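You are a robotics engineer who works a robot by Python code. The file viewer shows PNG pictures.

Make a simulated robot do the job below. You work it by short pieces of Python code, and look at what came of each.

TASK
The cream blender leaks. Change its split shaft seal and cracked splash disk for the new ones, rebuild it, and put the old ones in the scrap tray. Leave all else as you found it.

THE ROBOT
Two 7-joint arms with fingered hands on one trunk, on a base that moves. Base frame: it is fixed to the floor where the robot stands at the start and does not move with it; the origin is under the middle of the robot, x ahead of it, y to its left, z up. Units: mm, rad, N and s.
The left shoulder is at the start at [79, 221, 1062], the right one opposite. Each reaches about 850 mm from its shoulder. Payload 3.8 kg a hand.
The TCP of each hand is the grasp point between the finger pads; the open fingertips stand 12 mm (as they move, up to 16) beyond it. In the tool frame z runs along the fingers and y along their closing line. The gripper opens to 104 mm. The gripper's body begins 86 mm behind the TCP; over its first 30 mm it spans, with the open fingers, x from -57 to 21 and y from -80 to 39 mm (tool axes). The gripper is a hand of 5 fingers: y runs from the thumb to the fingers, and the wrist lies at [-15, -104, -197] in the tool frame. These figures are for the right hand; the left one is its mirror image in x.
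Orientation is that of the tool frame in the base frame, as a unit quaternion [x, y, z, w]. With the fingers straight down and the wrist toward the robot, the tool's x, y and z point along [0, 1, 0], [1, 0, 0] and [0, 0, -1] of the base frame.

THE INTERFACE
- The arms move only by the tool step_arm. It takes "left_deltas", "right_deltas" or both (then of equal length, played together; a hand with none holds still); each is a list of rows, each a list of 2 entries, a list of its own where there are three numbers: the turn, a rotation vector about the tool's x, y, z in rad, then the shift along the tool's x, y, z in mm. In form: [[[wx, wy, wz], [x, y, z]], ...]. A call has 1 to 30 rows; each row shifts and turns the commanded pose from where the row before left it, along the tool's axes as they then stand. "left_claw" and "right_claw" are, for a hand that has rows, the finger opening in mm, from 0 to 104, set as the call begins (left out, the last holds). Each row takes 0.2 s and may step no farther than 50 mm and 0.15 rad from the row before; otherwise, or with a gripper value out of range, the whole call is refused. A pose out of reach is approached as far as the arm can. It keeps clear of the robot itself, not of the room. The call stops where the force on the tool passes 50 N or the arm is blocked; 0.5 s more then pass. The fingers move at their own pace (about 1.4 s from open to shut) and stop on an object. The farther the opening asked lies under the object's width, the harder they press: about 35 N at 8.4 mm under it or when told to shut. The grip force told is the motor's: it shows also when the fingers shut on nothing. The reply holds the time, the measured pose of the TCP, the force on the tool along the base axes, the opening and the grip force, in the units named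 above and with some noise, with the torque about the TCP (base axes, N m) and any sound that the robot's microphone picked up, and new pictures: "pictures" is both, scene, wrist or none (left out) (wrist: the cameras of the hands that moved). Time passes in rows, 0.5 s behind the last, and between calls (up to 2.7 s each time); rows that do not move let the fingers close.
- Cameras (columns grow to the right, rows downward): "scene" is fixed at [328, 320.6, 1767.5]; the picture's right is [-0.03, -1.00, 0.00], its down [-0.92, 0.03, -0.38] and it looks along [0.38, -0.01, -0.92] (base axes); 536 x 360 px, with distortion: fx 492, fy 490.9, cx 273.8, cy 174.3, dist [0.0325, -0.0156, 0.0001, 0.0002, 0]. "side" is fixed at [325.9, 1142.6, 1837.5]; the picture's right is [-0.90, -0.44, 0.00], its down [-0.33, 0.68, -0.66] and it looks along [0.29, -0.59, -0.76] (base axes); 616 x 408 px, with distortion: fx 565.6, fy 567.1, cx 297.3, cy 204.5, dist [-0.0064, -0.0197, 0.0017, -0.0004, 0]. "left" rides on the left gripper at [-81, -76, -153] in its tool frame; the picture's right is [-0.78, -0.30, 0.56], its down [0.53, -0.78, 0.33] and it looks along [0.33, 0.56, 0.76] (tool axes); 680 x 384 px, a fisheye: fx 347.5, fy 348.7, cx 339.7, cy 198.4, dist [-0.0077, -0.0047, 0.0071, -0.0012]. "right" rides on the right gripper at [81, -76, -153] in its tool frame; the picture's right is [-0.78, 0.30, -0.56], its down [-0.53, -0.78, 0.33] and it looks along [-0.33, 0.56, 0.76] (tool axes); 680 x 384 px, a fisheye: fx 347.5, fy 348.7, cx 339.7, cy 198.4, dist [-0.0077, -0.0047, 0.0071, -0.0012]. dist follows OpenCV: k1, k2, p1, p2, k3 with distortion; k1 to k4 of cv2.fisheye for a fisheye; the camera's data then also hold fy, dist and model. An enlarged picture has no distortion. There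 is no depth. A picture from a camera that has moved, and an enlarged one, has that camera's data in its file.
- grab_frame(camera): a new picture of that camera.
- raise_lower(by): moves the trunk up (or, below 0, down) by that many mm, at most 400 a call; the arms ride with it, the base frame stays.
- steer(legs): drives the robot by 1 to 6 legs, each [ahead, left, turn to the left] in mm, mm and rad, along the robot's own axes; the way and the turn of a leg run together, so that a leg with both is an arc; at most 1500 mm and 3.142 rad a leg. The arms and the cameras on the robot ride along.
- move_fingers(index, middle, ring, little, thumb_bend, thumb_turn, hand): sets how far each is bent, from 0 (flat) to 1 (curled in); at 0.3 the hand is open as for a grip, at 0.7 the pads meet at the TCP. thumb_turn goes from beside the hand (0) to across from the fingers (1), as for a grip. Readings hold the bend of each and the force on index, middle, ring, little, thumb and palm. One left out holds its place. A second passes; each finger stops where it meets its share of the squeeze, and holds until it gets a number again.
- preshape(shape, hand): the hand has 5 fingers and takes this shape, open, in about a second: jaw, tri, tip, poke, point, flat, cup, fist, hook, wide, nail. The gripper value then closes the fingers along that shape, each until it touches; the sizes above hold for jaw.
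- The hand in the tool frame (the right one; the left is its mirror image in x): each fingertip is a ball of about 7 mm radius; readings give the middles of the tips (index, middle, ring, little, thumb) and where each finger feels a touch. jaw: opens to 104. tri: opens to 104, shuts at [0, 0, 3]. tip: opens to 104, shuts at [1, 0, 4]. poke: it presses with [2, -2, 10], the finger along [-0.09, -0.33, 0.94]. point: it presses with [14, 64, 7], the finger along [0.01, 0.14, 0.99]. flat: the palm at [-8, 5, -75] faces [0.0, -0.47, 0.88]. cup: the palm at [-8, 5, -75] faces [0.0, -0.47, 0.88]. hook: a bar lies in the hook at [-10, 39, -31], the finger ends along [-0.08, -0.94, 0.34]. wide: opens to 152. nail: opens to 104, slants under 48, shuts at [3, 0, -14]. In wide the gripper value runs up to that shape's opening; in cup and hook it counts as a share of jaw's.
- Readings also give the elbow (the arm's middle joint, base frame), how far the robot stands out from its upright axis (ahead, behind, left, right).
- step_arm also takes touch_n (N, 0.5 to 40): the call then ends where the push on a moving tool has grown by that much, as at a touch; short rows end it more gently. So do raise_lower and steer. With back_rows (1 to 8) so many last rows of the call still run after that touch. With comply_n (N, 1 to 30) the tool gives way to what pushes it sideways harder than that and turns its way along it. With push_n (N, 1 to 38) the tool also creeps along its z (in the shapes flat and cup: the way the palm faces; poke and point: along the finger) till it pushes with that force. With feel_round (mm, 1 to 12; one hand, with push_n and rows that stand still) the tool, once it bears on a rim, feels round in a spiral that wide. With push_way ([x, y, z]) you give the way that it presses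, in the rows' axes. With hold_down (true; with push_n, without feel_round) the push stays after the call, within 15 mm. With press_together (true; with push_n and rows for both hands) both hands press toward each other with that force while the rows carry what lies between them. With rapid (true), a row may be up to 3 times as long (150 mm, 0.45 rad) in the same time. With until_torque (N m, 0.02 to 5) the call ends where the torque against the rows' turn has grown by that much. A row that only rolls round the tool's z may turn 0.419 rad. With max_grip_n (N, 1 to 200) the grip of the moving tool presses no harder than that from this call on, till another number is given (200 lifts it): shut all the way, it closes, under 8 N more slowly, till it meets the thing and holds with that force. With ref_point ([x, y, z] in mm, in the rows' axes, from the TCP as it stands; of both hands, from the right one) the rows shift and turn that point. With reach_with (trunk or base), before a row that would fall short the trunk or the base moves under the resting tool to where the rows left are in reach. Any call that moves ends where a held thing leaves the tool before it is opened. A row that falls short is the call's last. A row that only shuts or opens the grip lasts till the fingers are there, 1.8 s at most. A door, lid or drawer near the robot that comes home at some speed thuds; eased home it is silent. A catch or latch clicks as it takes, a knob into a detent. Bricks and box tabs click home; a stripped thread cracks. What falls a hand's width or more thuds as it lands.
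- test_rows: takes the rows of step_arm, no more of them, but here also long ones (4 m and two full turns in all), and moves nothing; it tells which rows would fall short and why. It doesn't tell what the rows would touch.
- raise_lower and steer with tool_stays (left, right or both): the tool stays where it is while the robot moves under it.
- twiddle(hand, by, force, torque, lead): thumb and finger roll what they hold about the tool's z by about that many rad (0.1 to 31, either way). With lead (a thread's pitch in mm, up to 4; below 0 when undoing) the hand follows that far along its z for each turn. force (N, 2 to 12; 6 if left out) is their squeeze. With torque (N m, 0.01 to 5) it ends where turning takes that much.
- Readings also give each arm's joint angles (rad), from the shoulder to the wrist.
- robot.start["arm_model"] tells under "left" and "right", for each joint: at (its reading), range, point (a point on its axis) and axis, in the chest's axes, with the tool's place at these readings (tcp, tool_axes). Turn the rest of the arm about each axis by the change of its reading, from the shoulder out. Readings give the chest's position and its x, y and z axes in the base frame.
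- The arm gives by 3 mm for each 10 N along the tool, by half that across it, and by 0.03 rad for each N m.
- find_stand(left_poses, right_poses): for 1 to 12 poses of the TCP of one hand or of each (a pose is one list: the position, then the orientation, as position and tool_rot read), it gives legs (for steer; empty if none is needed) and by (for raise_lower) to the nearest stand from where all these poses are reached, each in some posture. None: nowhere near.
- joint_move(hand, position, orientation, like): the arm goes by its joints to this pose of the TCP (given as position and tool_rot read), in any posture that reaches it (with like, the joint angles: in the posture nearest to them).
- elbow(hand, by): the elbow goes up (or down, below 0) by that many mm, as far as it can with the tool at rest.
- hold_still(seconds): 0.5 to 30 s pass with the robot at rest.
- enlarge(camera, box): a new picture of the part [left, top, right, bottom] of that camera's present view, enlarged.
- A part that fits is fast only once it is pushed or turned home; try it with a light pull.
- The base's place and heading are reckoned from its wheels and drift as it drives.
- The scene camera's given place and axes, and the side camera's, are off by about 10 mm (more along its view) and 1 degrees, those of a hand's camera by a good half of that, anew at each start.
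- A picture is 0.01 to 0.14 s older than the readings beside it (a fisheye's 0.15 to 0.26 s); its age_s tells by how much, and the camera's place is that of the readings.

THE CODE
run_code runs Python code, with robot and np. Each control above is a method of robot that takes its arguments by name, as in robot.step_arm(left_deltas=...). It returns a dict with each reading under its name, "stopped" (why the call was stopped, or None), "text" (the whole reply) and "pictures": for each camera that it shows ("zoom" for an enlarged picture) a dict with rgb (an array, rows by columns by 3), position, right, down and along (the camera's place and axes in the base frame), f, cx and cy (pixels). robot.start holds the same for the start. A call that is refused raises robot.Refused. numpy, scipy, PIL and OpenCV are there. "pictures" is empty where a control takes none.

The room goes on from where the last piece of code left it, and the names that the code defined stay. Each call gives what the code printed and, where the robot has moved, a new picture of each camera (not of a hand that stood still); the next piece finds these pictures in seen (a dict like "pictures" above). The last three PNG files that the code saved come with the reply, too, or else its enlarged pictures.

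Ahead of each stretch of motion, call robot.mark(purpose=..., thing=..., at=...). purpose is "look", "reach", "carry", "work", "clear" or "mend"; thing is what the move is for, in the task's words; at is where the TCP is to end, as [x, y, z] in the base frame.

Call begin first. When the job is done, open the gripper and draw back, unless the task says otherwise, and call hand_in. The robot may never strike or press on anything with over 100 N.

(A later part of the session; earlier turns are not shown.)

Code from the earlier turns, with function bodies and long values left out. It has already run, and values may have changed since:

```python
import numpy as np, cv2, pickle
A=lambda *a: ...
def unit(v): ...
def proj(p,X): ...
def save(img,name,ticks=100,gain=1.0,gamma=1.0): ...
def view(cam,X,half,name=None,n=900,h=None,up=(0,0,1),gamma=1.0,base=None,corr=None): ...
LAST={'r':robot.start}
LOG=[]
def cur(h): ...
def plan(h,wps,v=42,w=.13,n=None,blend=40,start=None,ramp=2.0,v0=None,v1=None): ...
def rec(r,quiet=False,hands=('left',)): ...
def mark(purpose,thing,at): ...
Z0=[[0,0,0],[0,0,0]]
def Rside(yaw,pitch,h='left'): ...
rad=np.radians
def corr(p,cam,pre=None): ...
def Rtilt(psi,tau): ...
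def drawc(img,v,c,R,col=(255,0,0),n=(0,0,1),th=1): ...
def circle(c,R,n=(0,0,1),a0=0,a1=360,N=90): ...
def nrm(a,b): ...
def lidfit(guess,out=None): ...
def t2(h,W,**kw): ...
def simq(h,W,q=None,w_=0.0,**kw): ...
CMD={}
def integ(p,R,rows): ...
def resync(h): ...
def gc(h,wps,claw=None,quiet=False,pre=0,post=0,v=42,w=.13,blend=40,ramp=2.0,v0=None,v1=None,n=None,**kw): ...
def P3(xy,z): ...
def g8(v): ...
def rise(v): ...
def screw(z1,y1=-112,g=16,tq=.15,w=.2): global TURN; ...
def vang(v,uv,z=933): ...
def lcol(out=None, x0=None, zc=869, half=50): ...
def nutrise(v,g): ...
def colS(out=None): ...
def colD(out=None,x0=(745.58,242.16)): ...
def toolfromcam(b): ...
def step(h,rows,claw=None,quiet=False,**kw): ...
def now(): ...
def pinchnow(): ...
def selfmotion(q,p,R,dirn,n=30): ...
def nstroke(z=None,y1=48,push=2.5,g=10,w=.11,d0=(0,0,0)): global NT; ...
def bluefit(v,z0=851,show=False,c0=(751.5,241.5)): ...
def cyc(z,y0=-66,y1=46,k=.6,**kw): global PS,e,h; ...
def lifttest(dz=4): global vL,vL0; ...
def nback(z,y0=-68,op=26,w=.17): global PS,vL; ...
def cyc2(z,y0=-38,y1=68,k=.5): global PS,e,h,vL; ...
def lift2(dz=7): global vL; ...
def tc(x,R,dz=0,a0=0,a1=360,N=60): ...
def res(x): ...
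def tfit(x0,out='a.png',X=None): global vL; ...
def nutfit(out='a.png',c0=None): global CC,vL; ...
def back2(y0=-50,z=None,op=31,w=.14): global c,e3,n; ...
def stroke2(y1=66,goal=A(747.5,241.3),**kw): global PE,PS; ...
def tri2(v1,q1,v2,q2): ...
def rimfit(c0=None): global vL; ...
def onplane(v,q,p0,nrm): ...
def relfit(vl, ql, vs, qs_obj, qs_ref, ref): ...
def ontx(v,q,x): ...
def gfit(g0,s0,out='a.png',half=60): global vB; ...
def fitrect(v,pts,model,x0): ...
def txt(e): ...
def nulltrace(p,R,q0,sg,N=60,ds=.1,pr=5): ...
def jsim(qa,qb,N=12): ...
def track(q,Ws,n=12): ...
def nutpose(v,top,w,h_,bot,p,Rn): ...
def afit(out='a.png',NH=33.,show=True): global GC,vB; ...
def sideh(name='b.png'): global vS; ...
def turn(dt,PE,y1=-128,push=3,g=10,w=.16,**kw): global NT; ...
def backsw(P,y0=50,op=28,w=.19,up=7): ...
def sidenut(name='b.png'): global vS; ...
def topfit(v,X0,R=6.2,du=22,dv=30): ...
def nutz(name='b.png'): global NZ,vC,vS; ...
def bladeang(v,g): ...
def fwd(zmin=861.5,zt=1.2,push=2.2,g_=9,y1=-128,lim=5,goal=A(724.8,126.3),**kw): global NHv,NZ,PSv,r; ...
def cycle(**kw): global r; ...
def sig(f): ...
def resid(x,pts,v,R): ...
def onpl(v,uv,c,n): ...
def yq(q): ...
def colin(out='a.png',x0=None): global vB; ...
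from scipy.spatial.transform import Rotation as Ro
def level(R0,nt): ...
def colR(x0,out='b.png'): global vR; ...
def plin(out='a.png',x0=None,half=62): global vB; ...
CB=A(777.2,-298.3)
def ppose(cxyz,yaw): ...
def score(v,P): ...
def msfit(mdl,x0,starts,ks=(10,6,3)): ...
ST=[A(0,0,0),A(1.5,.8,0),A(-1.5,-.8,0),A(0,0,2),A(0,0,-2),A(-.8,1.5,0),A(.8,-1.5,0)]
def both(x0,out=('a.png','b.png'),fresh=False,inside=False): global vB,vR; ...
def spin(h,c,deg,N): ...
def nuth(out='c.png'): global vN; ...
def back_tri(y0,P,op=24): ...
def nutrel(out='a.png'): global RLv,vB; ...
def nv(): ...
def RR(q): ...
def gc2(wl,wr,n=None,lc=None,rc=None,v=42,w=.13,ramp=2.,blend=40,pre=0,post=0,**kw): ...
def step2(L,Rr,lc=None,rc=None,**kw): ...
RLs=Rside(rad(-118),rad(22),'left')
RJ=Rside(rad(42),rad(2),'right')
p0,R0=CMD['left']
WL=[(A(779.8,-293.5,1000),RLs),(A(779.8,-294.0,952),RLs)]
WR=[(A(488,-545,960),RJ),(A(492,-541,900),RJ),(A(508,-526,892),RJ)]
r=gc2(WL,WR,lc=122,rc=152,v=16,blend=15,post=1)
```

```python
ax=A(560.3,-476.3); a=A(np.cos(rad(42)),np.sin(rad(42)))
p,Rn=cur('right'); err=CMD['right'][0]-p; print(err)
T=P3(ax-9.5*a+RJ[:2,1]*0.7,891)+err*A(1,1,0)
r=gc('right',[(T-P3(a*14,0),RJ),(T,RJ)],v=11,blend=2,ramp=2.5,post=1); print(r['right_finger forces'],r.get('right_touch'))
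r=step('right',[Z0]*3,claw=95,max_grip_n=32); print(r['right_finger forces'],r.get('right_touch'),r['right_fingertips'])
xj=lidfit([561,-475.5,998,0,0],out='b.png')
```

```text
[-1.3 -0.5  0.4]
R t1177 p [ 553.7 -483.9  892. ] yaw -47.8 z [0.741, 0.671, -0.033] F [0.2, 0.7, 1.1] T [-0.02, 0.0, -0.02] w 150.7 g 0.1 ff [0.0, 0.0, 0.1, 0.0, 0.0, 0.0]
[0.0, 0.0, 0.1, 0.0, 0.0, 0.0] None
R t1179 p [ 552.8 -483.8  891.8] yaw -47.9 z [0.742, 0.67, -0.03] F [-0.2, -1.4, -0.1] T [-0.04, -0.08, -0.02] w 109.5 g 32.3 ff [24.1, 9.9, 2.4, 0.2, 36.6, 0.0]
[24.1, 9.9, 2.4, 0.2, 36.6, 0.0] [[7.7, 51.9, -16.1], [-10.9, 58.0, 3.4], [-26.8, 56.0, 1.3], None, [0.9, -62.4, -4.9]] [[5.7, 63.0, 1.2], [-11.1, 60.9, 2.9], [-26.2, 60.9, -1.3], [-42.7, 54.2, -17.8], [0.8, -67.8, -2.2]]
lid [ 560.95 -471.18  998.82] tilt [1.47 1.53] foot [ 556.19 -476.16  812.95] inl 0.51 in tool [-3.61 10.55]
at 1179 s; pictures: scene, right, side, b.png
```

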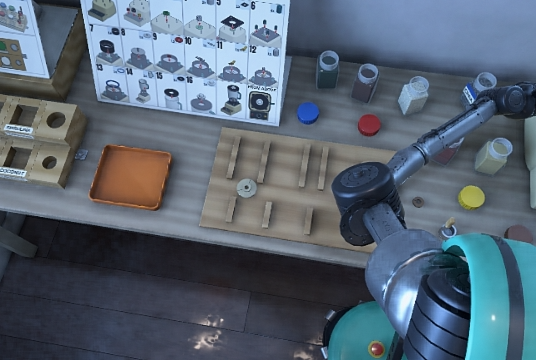

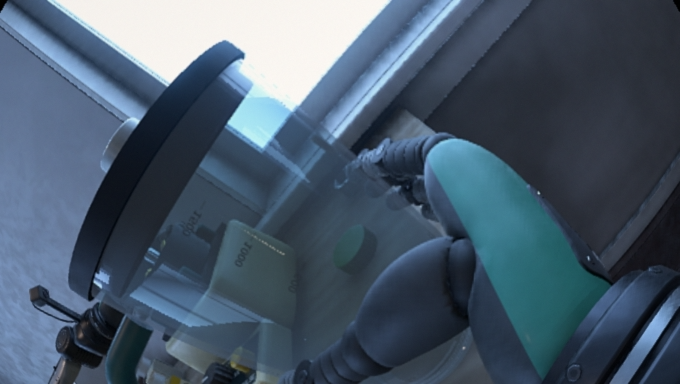

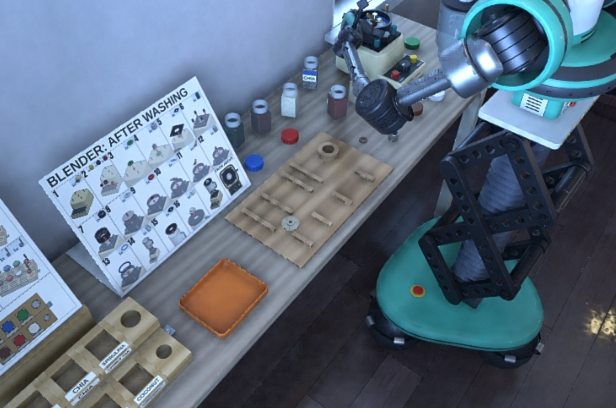

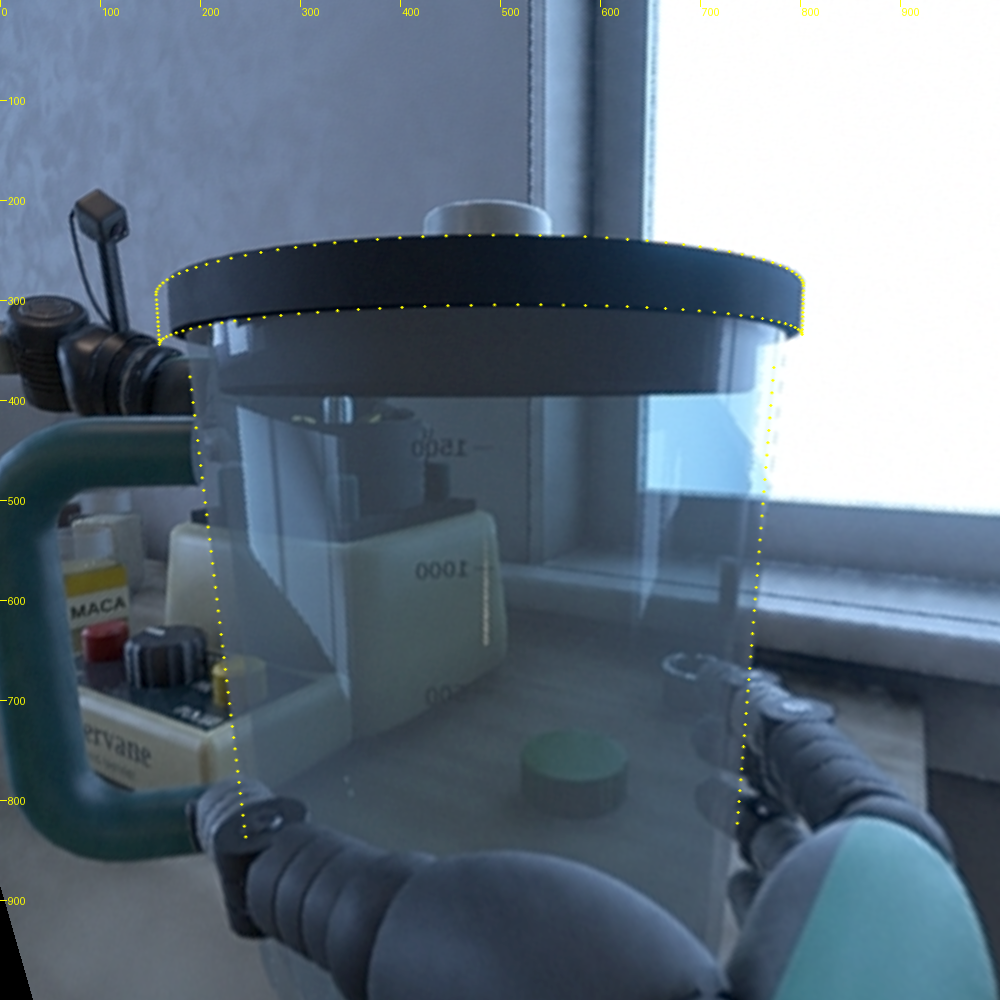

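```python
vB=view('left',A(560,-476,850),100,'a.png',n=1100,gamma=.7,corr=corr)
vS=view('side',A(560,-476,900),130,'b.png',n=800,gamma=.7,corr=corr)
print(vB['position'])
for z in (796,798.5,812,998): print(z,proj(vB,A(560,-476,z)))
```

```text
[ 762.86 -163.28 1076.14]
796 [549.5 788.1]
798.5 [549.5  777.69]
812 [549.5  720.46]
998 [ 549.5  -295.16]
at 1179 s; pictures: a.png, b.png
```

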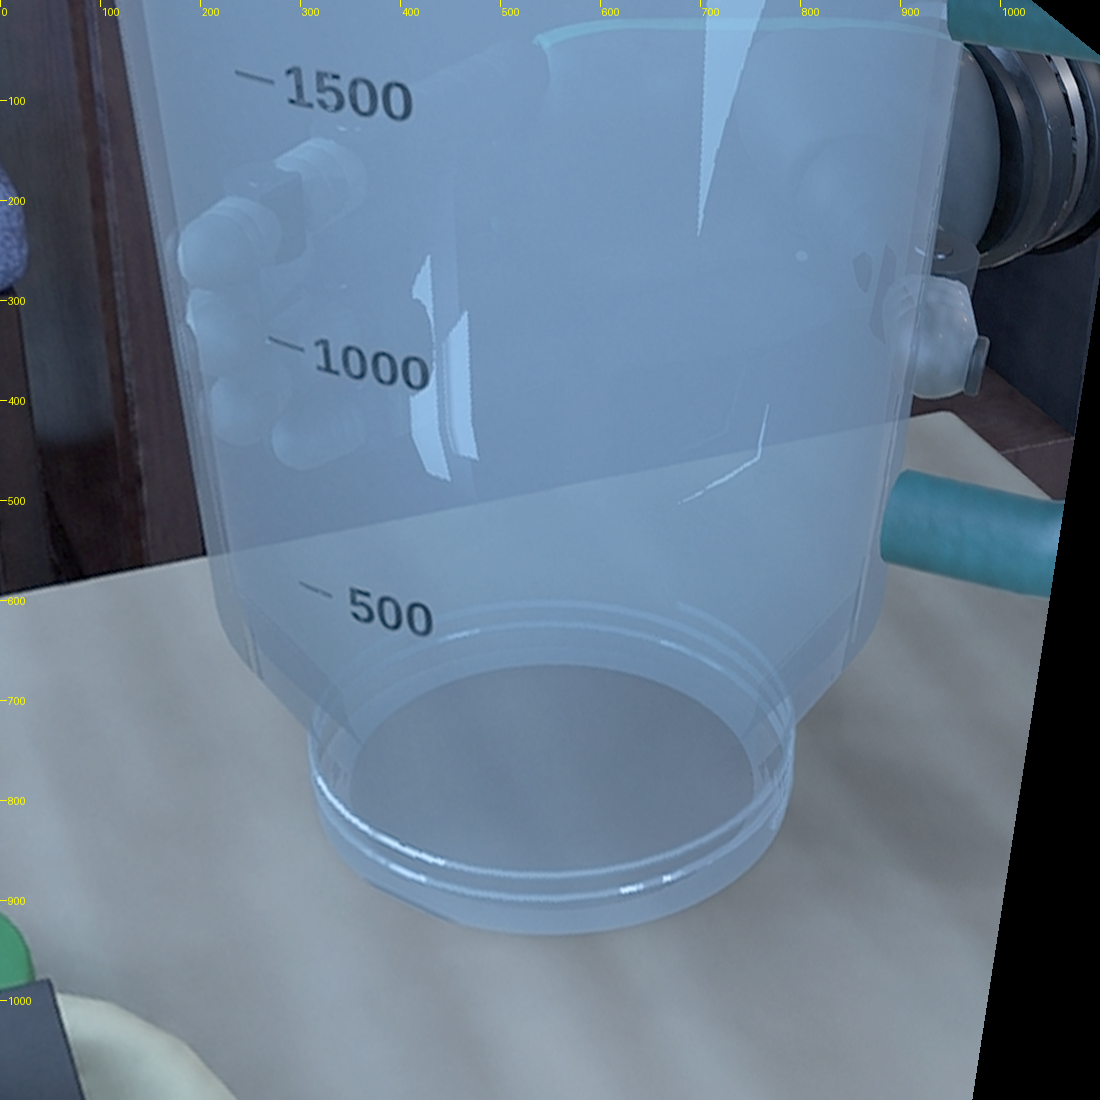

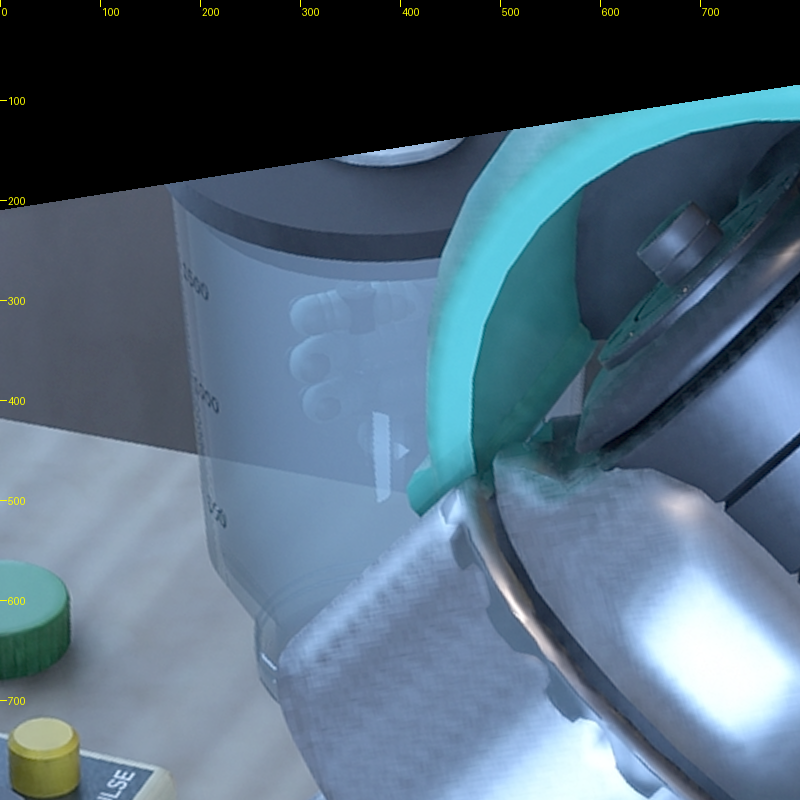

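```python
p0,R0=CMD['right']; JT=A(0,-2.,10.5)   # jar axis in the tool at TCP height
def jp(c,z,psi,pitch=2):
    R=Rside(rad(psi),rad(pitch),'right'); o=R@JT; return (P3(A(c)[:2]-o[:2],z),R)
CB=A(777.5,-298.3)
W=[(p0+A(0,0,60),R0),jp((640,-410),1075,62),jp(CB,1092,108),jp(CB,1048,108)]+[jp(CB,1046,ps) for ps in (90,72,54,36,18,0,-12)]
print(t2('right',W[:4])); Q=simq('right',W); print(Q[::3])
print([ (np.round(j['range'],2)) for j in robot.start['arm_model']['right']['joints']] if 'joints' in robot.start['arm_model']['right'] else robot.start['arm_model']['right'].keys())
```

```text
(15, 'every row is in reach')
[[ 0.43  1.43 -1.62  1.69 -1.82 -1.16 -1.74  0.  ]
 [ 0.49  1.65 -1.56  1.95 -1.84 -1.02 -1.73  0.  ]
 [ 0.63  1.71 -1.32  2.05 -2.15 -0.69 -1.36  0.  ]
 [ 0.95  1.37 -1.36  1.75 -2.86 -0.7  -0.63 10.13]
 [ 1.49  0.88 -1.91  1.22 -2.86 -1.11 -0.5   0.01]
 [ 1.38  0.85 -1.89  1.22 -2.79 -1.   -0.62  0.  ]
 [ 1.19  1.1  -1.67  1.66 -2.46 -0.51 -1.03  0.  ]
 [ 0.57  1.12 -1.04  1.96 -1.24 -0.34 -2.44  0.  ]
 [ 0.56  1.01 -1.13  2.11 -0.79 -0.89 -2.99  0.  ]
 [ 0.89  0.79 -1.53  2.08 -0.66 -1.56 -3.    2.  ]
 [ 0.99  0.51 -1.6   1.9  -0.53 -2.01 -3.    0.12]]
dict_keys(['at', 'range', 'point', 'axis', 'slides', 'tcp', 'tool_axes'])
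at 1179 s; pictures: scene, side
```

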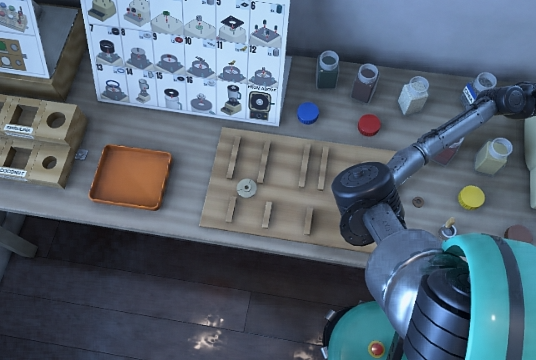

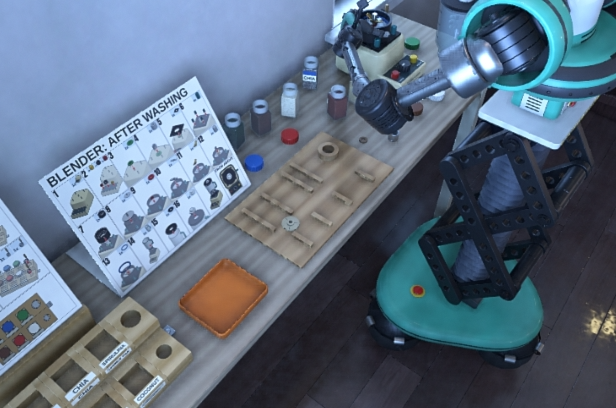

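```python
print(np.round(robot.start['arm_model']['right']['range'],2))
def rowsW(h,W):
    p,R=CMD[h]; rows=[]
    for p1,R1 in W:
        rows.append([[float(u) for u in Ro.from_matrix(R.T@R1).as_rotvec()],[float(u) for u in R.T@(p1-p)]]); p,R=p1,R1
    return rows
def tst(h,W):
    t=robot.test_rows(**{h+'_deltas':rowsW(h,W)})['text']; return t[:400]
W0=[(p0+A(0,0,60),R0),jp((640,-410),1075,60),jp(CB,1092,100),jp(CB,1048,100)]
for last in ((85,70,55,40,25,10,0),(85,70,55,40,25,10,0,-8),(85,70,55,40,25,10,0,-8,-16),(85,70,55,40,25,10,0,20,40,60,80,100,112)):
    print(last[-1],tst('right',W0+[jp(CB,1044,ps) for ps in last]))
```

```text
[[-1.15  2.97]
 [-0.4   2.57]
 [-2.57  2.57]
 [ 0.03  2.51]
 [-2.86  2.86]
 [-2.01  2.01]
 [-3.    3.  ]]
0 every row is in reach
right fingertips at the last pose, as now bent (base frame): [[769.0, -362.0, 1050.0], [771.0, -361.0, 1033.0], [766.0, -360.0, 1017.0], [749.0, -353.0, 1002.0], [766.0, -232.0, 1045.0]]
-8 every row is in reach
right fingertips at the last pose, as now bent (base frame): [[760.0, -360.0, 1050.0], [762.0, -360.0, 1033.0], [757.0, -358.0, 1017.0], [742.0, -349.0, 1002.0], [775.0, -231.0, 1045.0]]
-16 right hand would fall short: row 13 (row 13: joint 6, 7 at its end (1 is at the shoulder); short by 2.0 mm and 0.07 rad; another posture of the arm reaches the last pose; with reach_with the robot looks for a place from which the rows are in reach)
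right fingertips at the last pose, as now bent (base frame): [[752.0, -357.0, 1050.0], [753.0, -357.0, 1033.0], [749.0, -354.0, 1017.0], [735.0, -343.0
112 every row is in reach
right fingertips at the last pose, as now bent (base frame): [[842.0, -282.0, 1050.0], [841.0, -281.0, 1033.0], [842.0, -286.0, 1017.0], [841.0, -304.0, 1002.0], [723.0, -333.0, 1045.0]]
at 1179 s; pictures: scene, side
```

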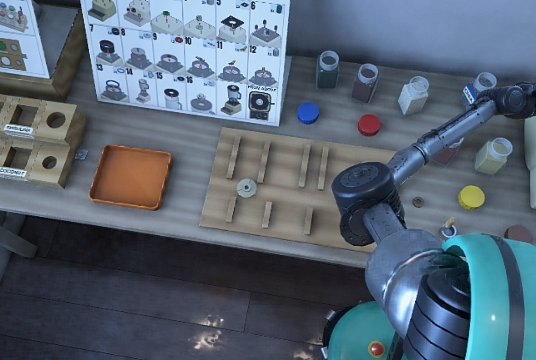

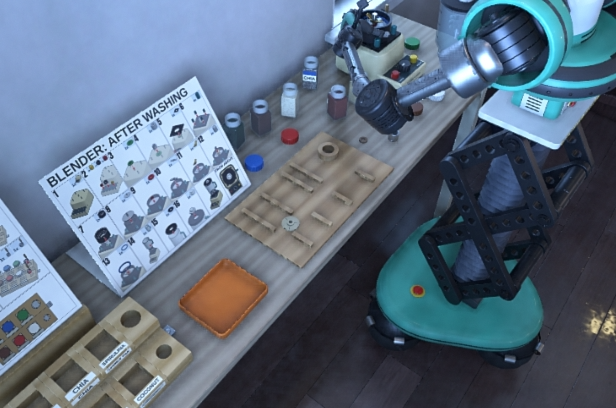

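```python
mark('carry','blender jar',(779,-309,1050))
xj0=xj.copy(); p,R=cur('right'); print('in-hand reference',R.T@(xj0[:3]-p),np.degrees(R.T@nrm(*xj0[3:5])))
r=gc('right',[(p0+A(0,0,75),R0),jp((625,-425),1078,58),jp((740,-330),1096,90),jp(CB,1091,100)],v=27,w=.1,blend=40,ramp=3,post=1)
print(r['right_finger forces'],r.get('right_touch'),r['right_joint angles'])
xj=lidfit([CB[0],CB[1],1197,0,0],out='b.png')
vB=view('left',P3(CB,1000),90,'a.png',n=1200,gamma=.7,corr=corr)
```

```text
in-hand reference [107.41  -3.85  11.24] [57.29 -0.13  0.37]
R t1184 p [ 783.8 -308.9 1091.1] yaw 9.8 z [-0.17, 0.985, -0.037] F [-0.6, -0.1, -4.7] T [-0.09, -0.08, 0.02] w 107.0 g 31.6 ff [26.2, 8.2, 7.0, 4.5, 46.8, 0.0]
[26.2, 8.2, 7.0, 4.5, 46.8, 0.0] [[6.9, 51.4, -13.9], [-11.3, 58.5, 2.5], [-28.3, 56.2, 1.1], [-42.9, 49.7, -14.0], [1.7, -58.5, -10.2]] [1.534, 0.867, -1.986, 1.262, -2.761, -1.016, -0.565]
lid [ 777.7  -289.9  1197.55] tilt [0.46 3.24] foot [ 776.22 -300.4  1011.86] inl 0.59 in tool [-4.63 13.97]
at 1184 s; pictures: scene, right, side, b.png, a.png
```

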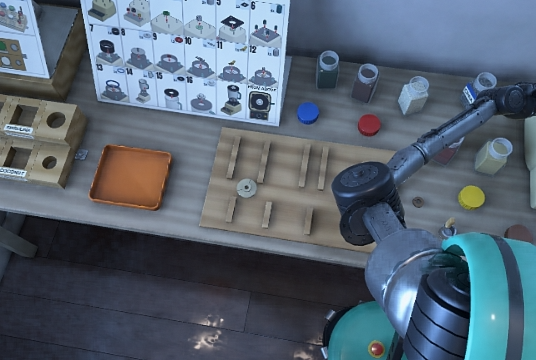

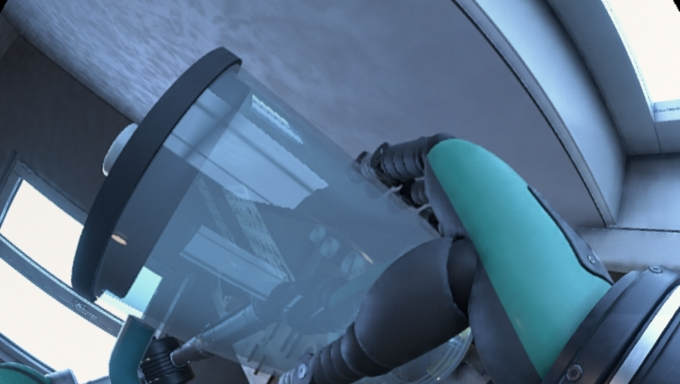

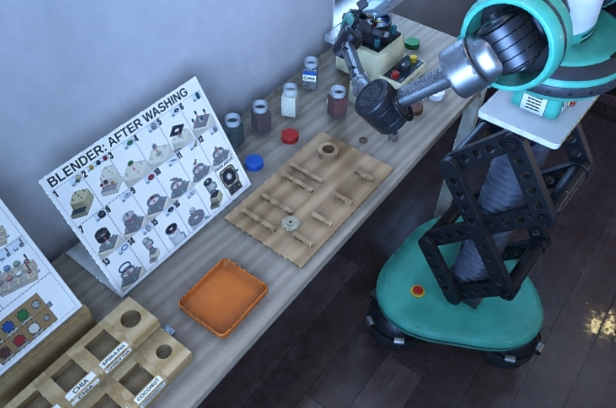

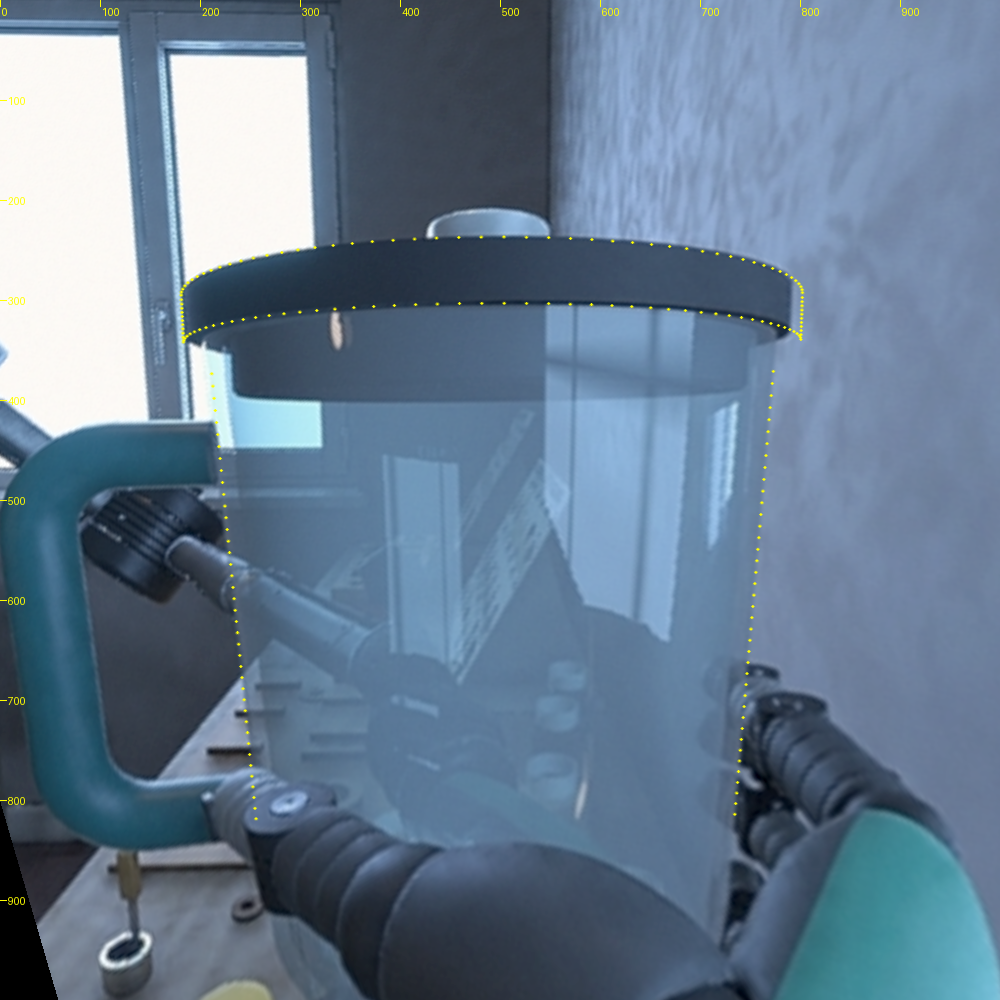

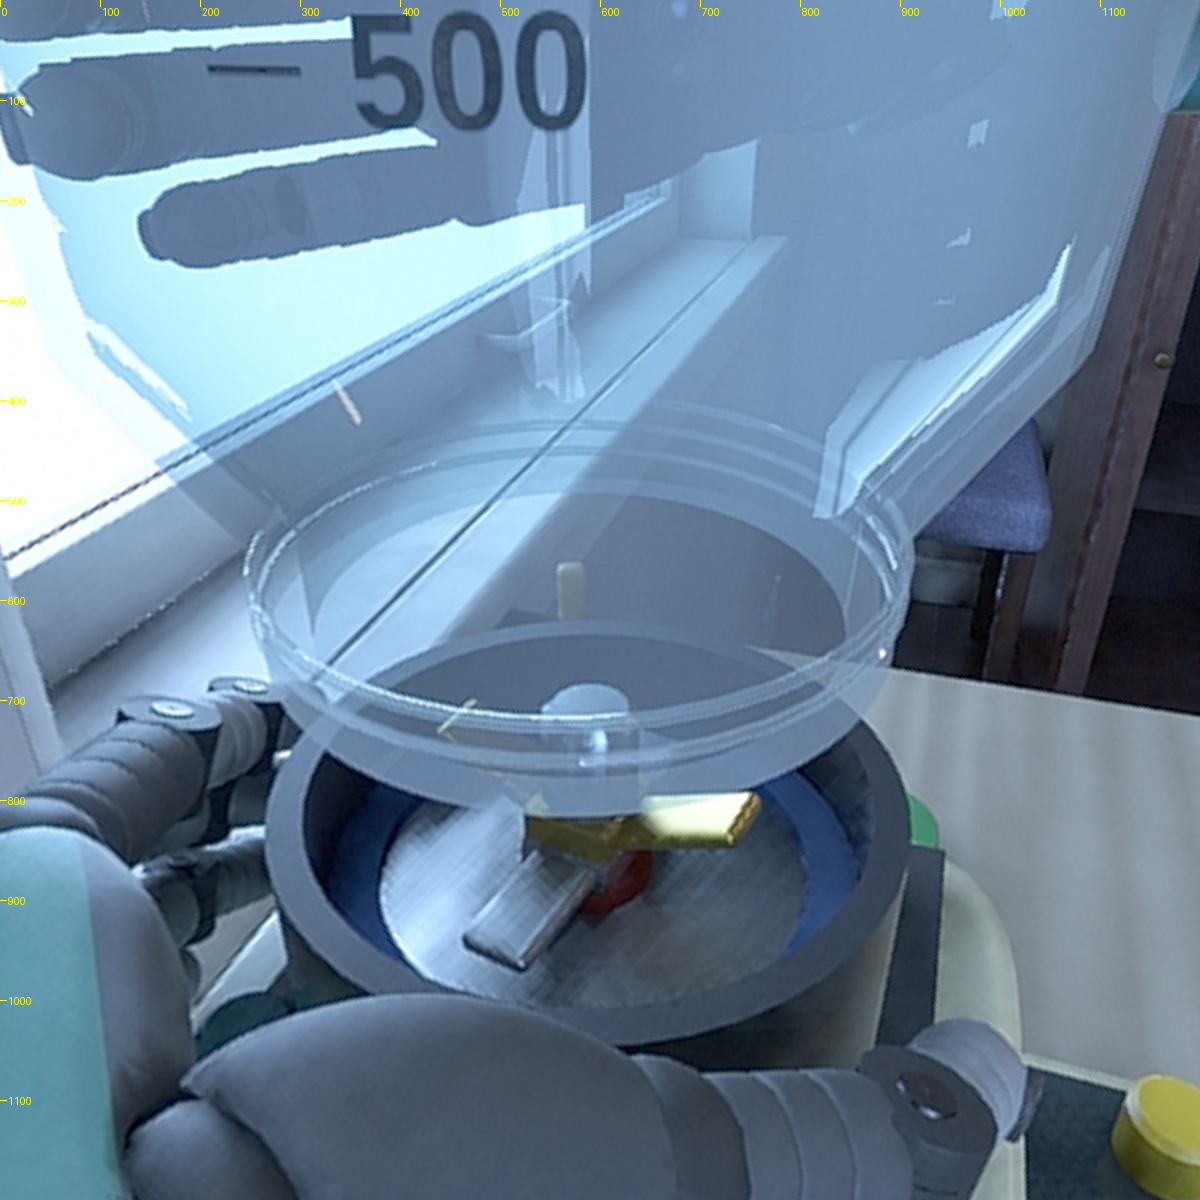

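```python
def neck(x0,out='a.png',fresh=True,zc=985,half=75,tp=None,rim0=(777.5,-298.3,963.5),fitR=False):
    global vB,RO,RI
    if fresh: vB=view('left',P3(CB,zc),half,n=1300,gamma=.7,corr=corr)
    aL=np.degrees(np.arctan2(CB[1]-vB['position'][1],CB[0]-vB['position'][0]))
    rl=msfit(lambda x:[(vB,circle(x[:3],52.2,a0=aL+180,a1=aL+290,N=70)),(vB,circle(x[:3],52.2,a0=aL+70,a1=aL+125,N=40)),(vB,circle(x[:3],46.5,a0=aL+80,a1=aL+150,N=50)),(vB,circle(x[:3],46.5,a0=aL+175,a1=aL+285,N=70))],A(rim0),ST+[2*s for s in ST[1:3]+ST[5:]])
    def mdl(x):
        n=unit(A(x[3]/100,x[4]/100,1)) if tp is None else tp; ro,ri=(x[5],x[6]) if fitR else (RO,RI)
        return [(vB,circle(x[:3],ro,n=n,a0=aL+110,a1=aL+255,N=110)),(vB,circle(x[:3],ri,n=n,a0=aL-85,a1=aL+70,N=110))]
    x=msfit(mdl,np.r_[x0,RO,RI] if fitR else A(x0)[:5 if tp is None else 3],ST+[2*s for s in ST[1:]],ks=(12,6,3)); n=unit(A(x[3]/100,x[4]/100,1)) if tp is None else tp
    im=g8(vB).copy()
    for R_ in (52.2,46.5): drawc(im,vB,rl,R_,col=(255,255,0))
    for _,P in mdl(x):
        for q in proj(vB,P)[::2]: cv2.circle(im,(int(round(q[0])),int(round(q[1]))),1,(255,0,0),-1)
    save(im,out); print('rim',rl,'neck',x,'neck-rim',x[:3]-rl,'tilt',n[:2]*57.3); return x,rl,n
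import cv2
RO,RI=45.2,39.1
xn,rl,nn=neck([779,-300,998,0,2],zc=995,half=80)
vS=view('side',P3(CB,1040),130,'c.png',n=800,gamma=.7,corr=corr)
```

```text
rim [ 779.45 -299.28  965.36] neck [ 780.29 -296.94  999.59   -0.12    3.72] neck-rim [ 0.84  2.34 34.23] tilt [-0.07  2.13]
at 1184 s; pictures: a.png, c.png
```

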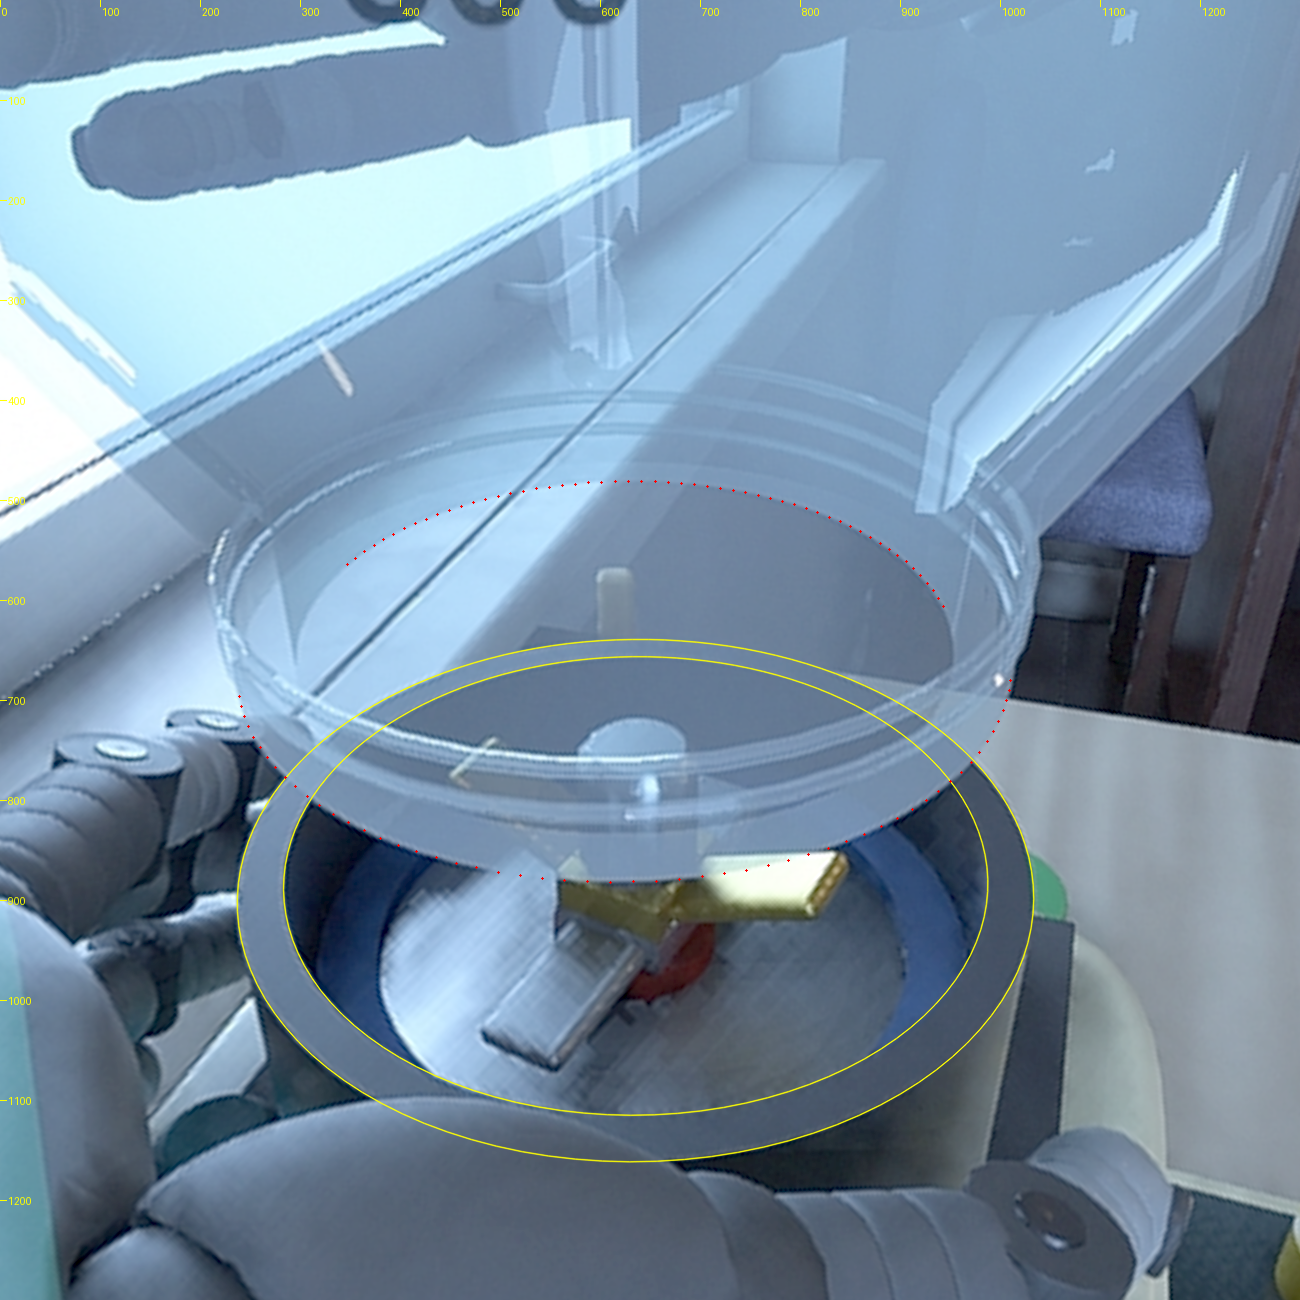

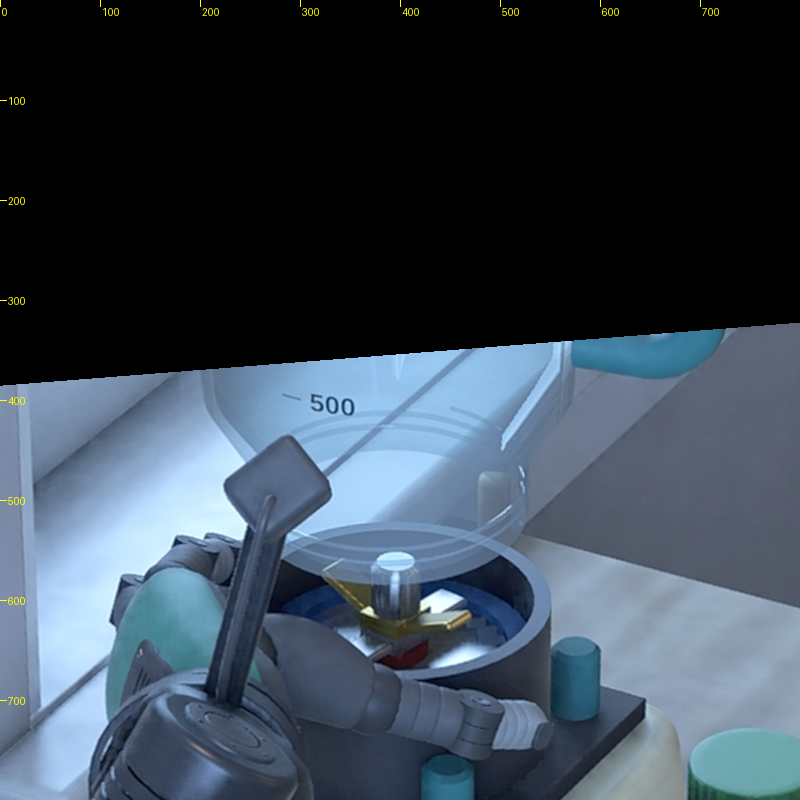

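```python
def jmove(cneck_rel,nn,dxyz,fix=1.0,N=None,**kw):
    """cneck_rel: neck centre minus TCP (base axes); rotate nn to vertical about it and shift by dxyz"""
    p0,R0=CMD['right']; Q=level(np.eye(3),unit(A(0,0,1)*(1-fix)+nn*fix)); c=p0+cneck_rel
    return [(c+A(dxyz)+Q@(p0-c),Q@R0)]
pR,RRm=cur('right'); crel=A(778.6,-297,997.5)-pR
r=gc('right',jmove(crel,unit(A(0.002,.035,1)),(-.8,-1.6,-29.5)),v=6,ramp=2,post=1)
xn,rl,nn=neck([779.5,-299,969.5,0,0],zc=970,half=68,rim0=rl)
xj=lidfit([CB[0],CB[1],1168,0,0])
```

```text
R t1186 p [ 781.2 -312.4 1062.3] yaw 9.8 z [-0.17, 0.985, -0.004] F [-0.3, -0.4, -4.7] T [-0.07, -0.05, -0.02] w 106.4 g 31.3 ff [27.6, 6.4, 7.4, 5.7, 47.5, 0.0]
rim [ 779.42 -299.25  965.18] neck [ 777.35 -298.47  971.57   -0.41    0.17] neck-rim [-2.07  0.78  6.39] tilt [-0.23  0.1 ]
lid [ 775.39 -298.56 1169.49] tilt [0.06 0.89] foot [ 775.2  -301.44  983.51] inl 0.52 in tool [-3.76 13.01]
at 1186 s; pictures: scene, right, side, a.png
```

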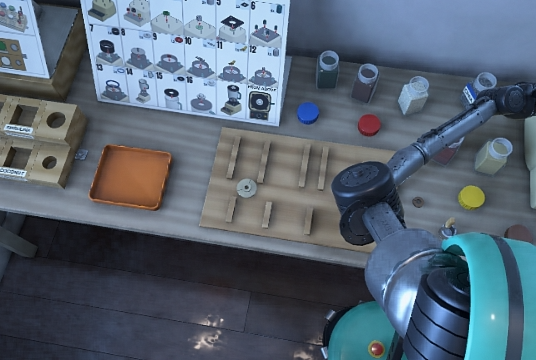

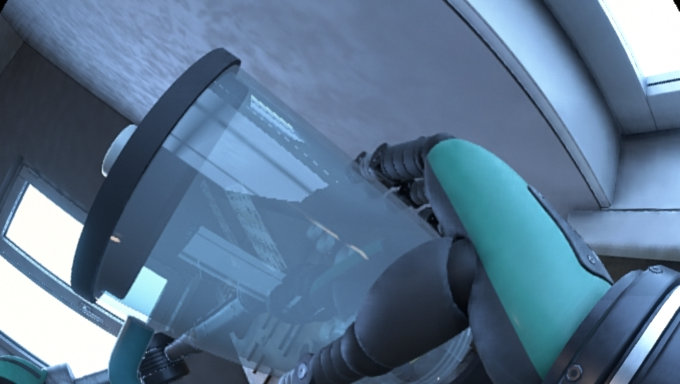

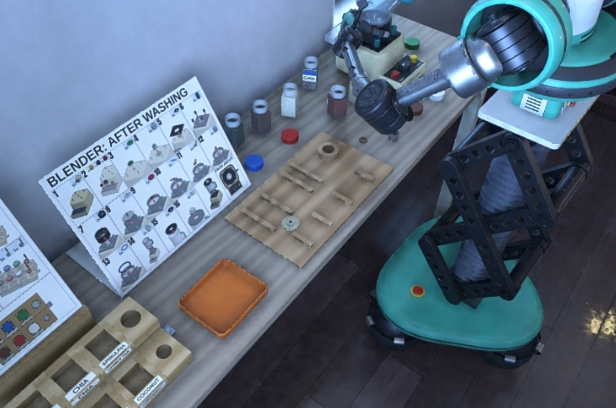

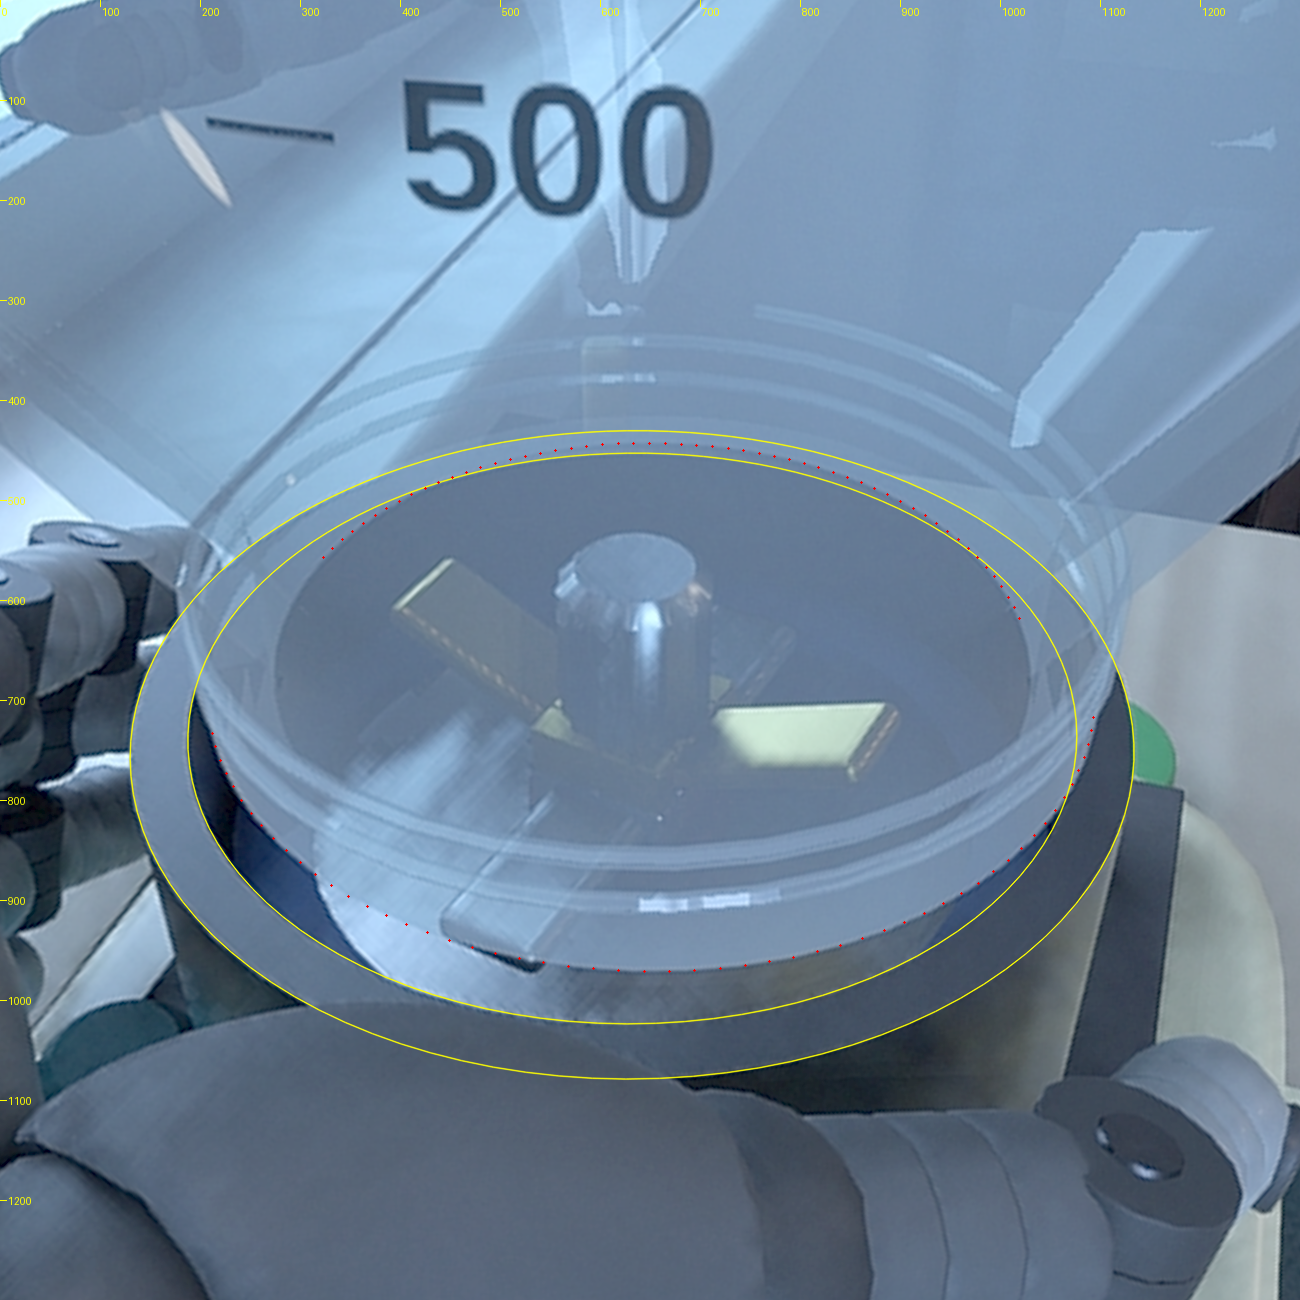

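```python
import inspect
x,rl,nn=neck([775.4,-297.5,970,0,0],zc=968,half=68)
print(cur('right'),cur('left'))
f=robot.grab_frame(camera='side')['pictures']['side']; save(f['rgb'],'b.png')
f=robot.grab_frame(camera='right')['pictures']['right']; save(f['rgb'],'c.png')
print(LAST['r']['text'])
```

```text
rim [ 779.44 -299.23  965.14] neck [ 777.26 -298.22  971.76   -0.43   -0.08] neck-rim [-2.18  1.01  6.61] tilt [-0.25 -0.05]
(array([ 781.2, -312.4, 1062.3]), array([[-0.01,  0.99, -0.17],
       [ 0.  ,  0.17,  0.99],
       [ 1.  ,  0.01, -0.  ]])) (array([ 781.7, -293.5,  947.9]), array([[ 0.18,  0.88, -0.44],
       [ 0.33, -0.47, -0.82],
       [-0.93,  0.  , -0.38]]))
time_s: 1185.8
left_position: [781.7, -293.5, 947.9]
left_tool_rot: [0.712, 0.426, -0.479, 0.287]
left_wrist_force: [-0.8, 0.7, -0.4]
left_torque: [0.0, 0.0, 0.01]
left_gripper_width: 122.5
left_gripper_force: 0.0
left_shape: wide
left_bend: [0.26, 0.25, 0.24, 0.2, 0.0, 1.0]
left_finger forces: [0.1, 0.0, 0.0, 0.0, 0.0, 0.1]
left_fingertips: [[-5.5, 67.2, -2.3], [11.1, 68.2, -1.2], [26.6, 68.4, -5.3], [42.5, 64.9, -24.8], [0.4, -67.7, -4.6]]
left_joint angles: [0.761, 0.389, -1.04, 1.33, 1.794, -0.431, 0.258]
left_elbow: [583.8, 185.0, 1058.3]
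right_position: [781.2, -312.4, 1062.3]
right_tool_rot: [0.454, 0.544, 0.457, -0.538]
right_wrist_force: [-0.3, -0.4, -4.7]
right_torque: [-0.07, -0.05, -0.02]
right_gripper_width: 106.4
right_gripper_force: 31.3
right_shape: wide
right_bend: [0.28, 0.28, 0.3, 0.35, 0.33, 0.97]
right_finger forces: [27.6, 6.4, 7.4, 5.7, 47.5, 0.0]
right_fingertips: [[5.7, 61.5, 0.9], [-11.2, 61.8, 2.2], [-26.5, 59.8, 0.5], [-42.7, 51.4, -15.7], [0.2, -67.1, -1.8]]
right_touch: [[7.8, 52.0, -14.0], [-11.0, 57.5, 3.8], [-26.8, 55.6, 1.9], [-43.5, 49.1, -14.4], [1.1, -60.0, -8.7]]
right_joint angles: [1.487, 0.819, -2.042, 1.182, -2.667, -1.091, -0.646]
right_elbow: [430.8, -521.4, 1217.0]
right joints allow a turn about the tool's z of: [0.873, -0.873]
trunk travel left (down, up): [-330.0, 126.0]
robot x, y, heading: [295.0, -58.5, -0.24]
stands out: [618.0, 351.0, 388.0, 487.0]
chest position: [281.7, -60.3, 1257.8]
chest axes: [[0.9695, -0.2412, -0.0444], [0.2415, 0.9704, 0.0002], [0.043, -0.0109, 0.999]]
at 1186 s; pictures: a.png, b.png, c.png
```

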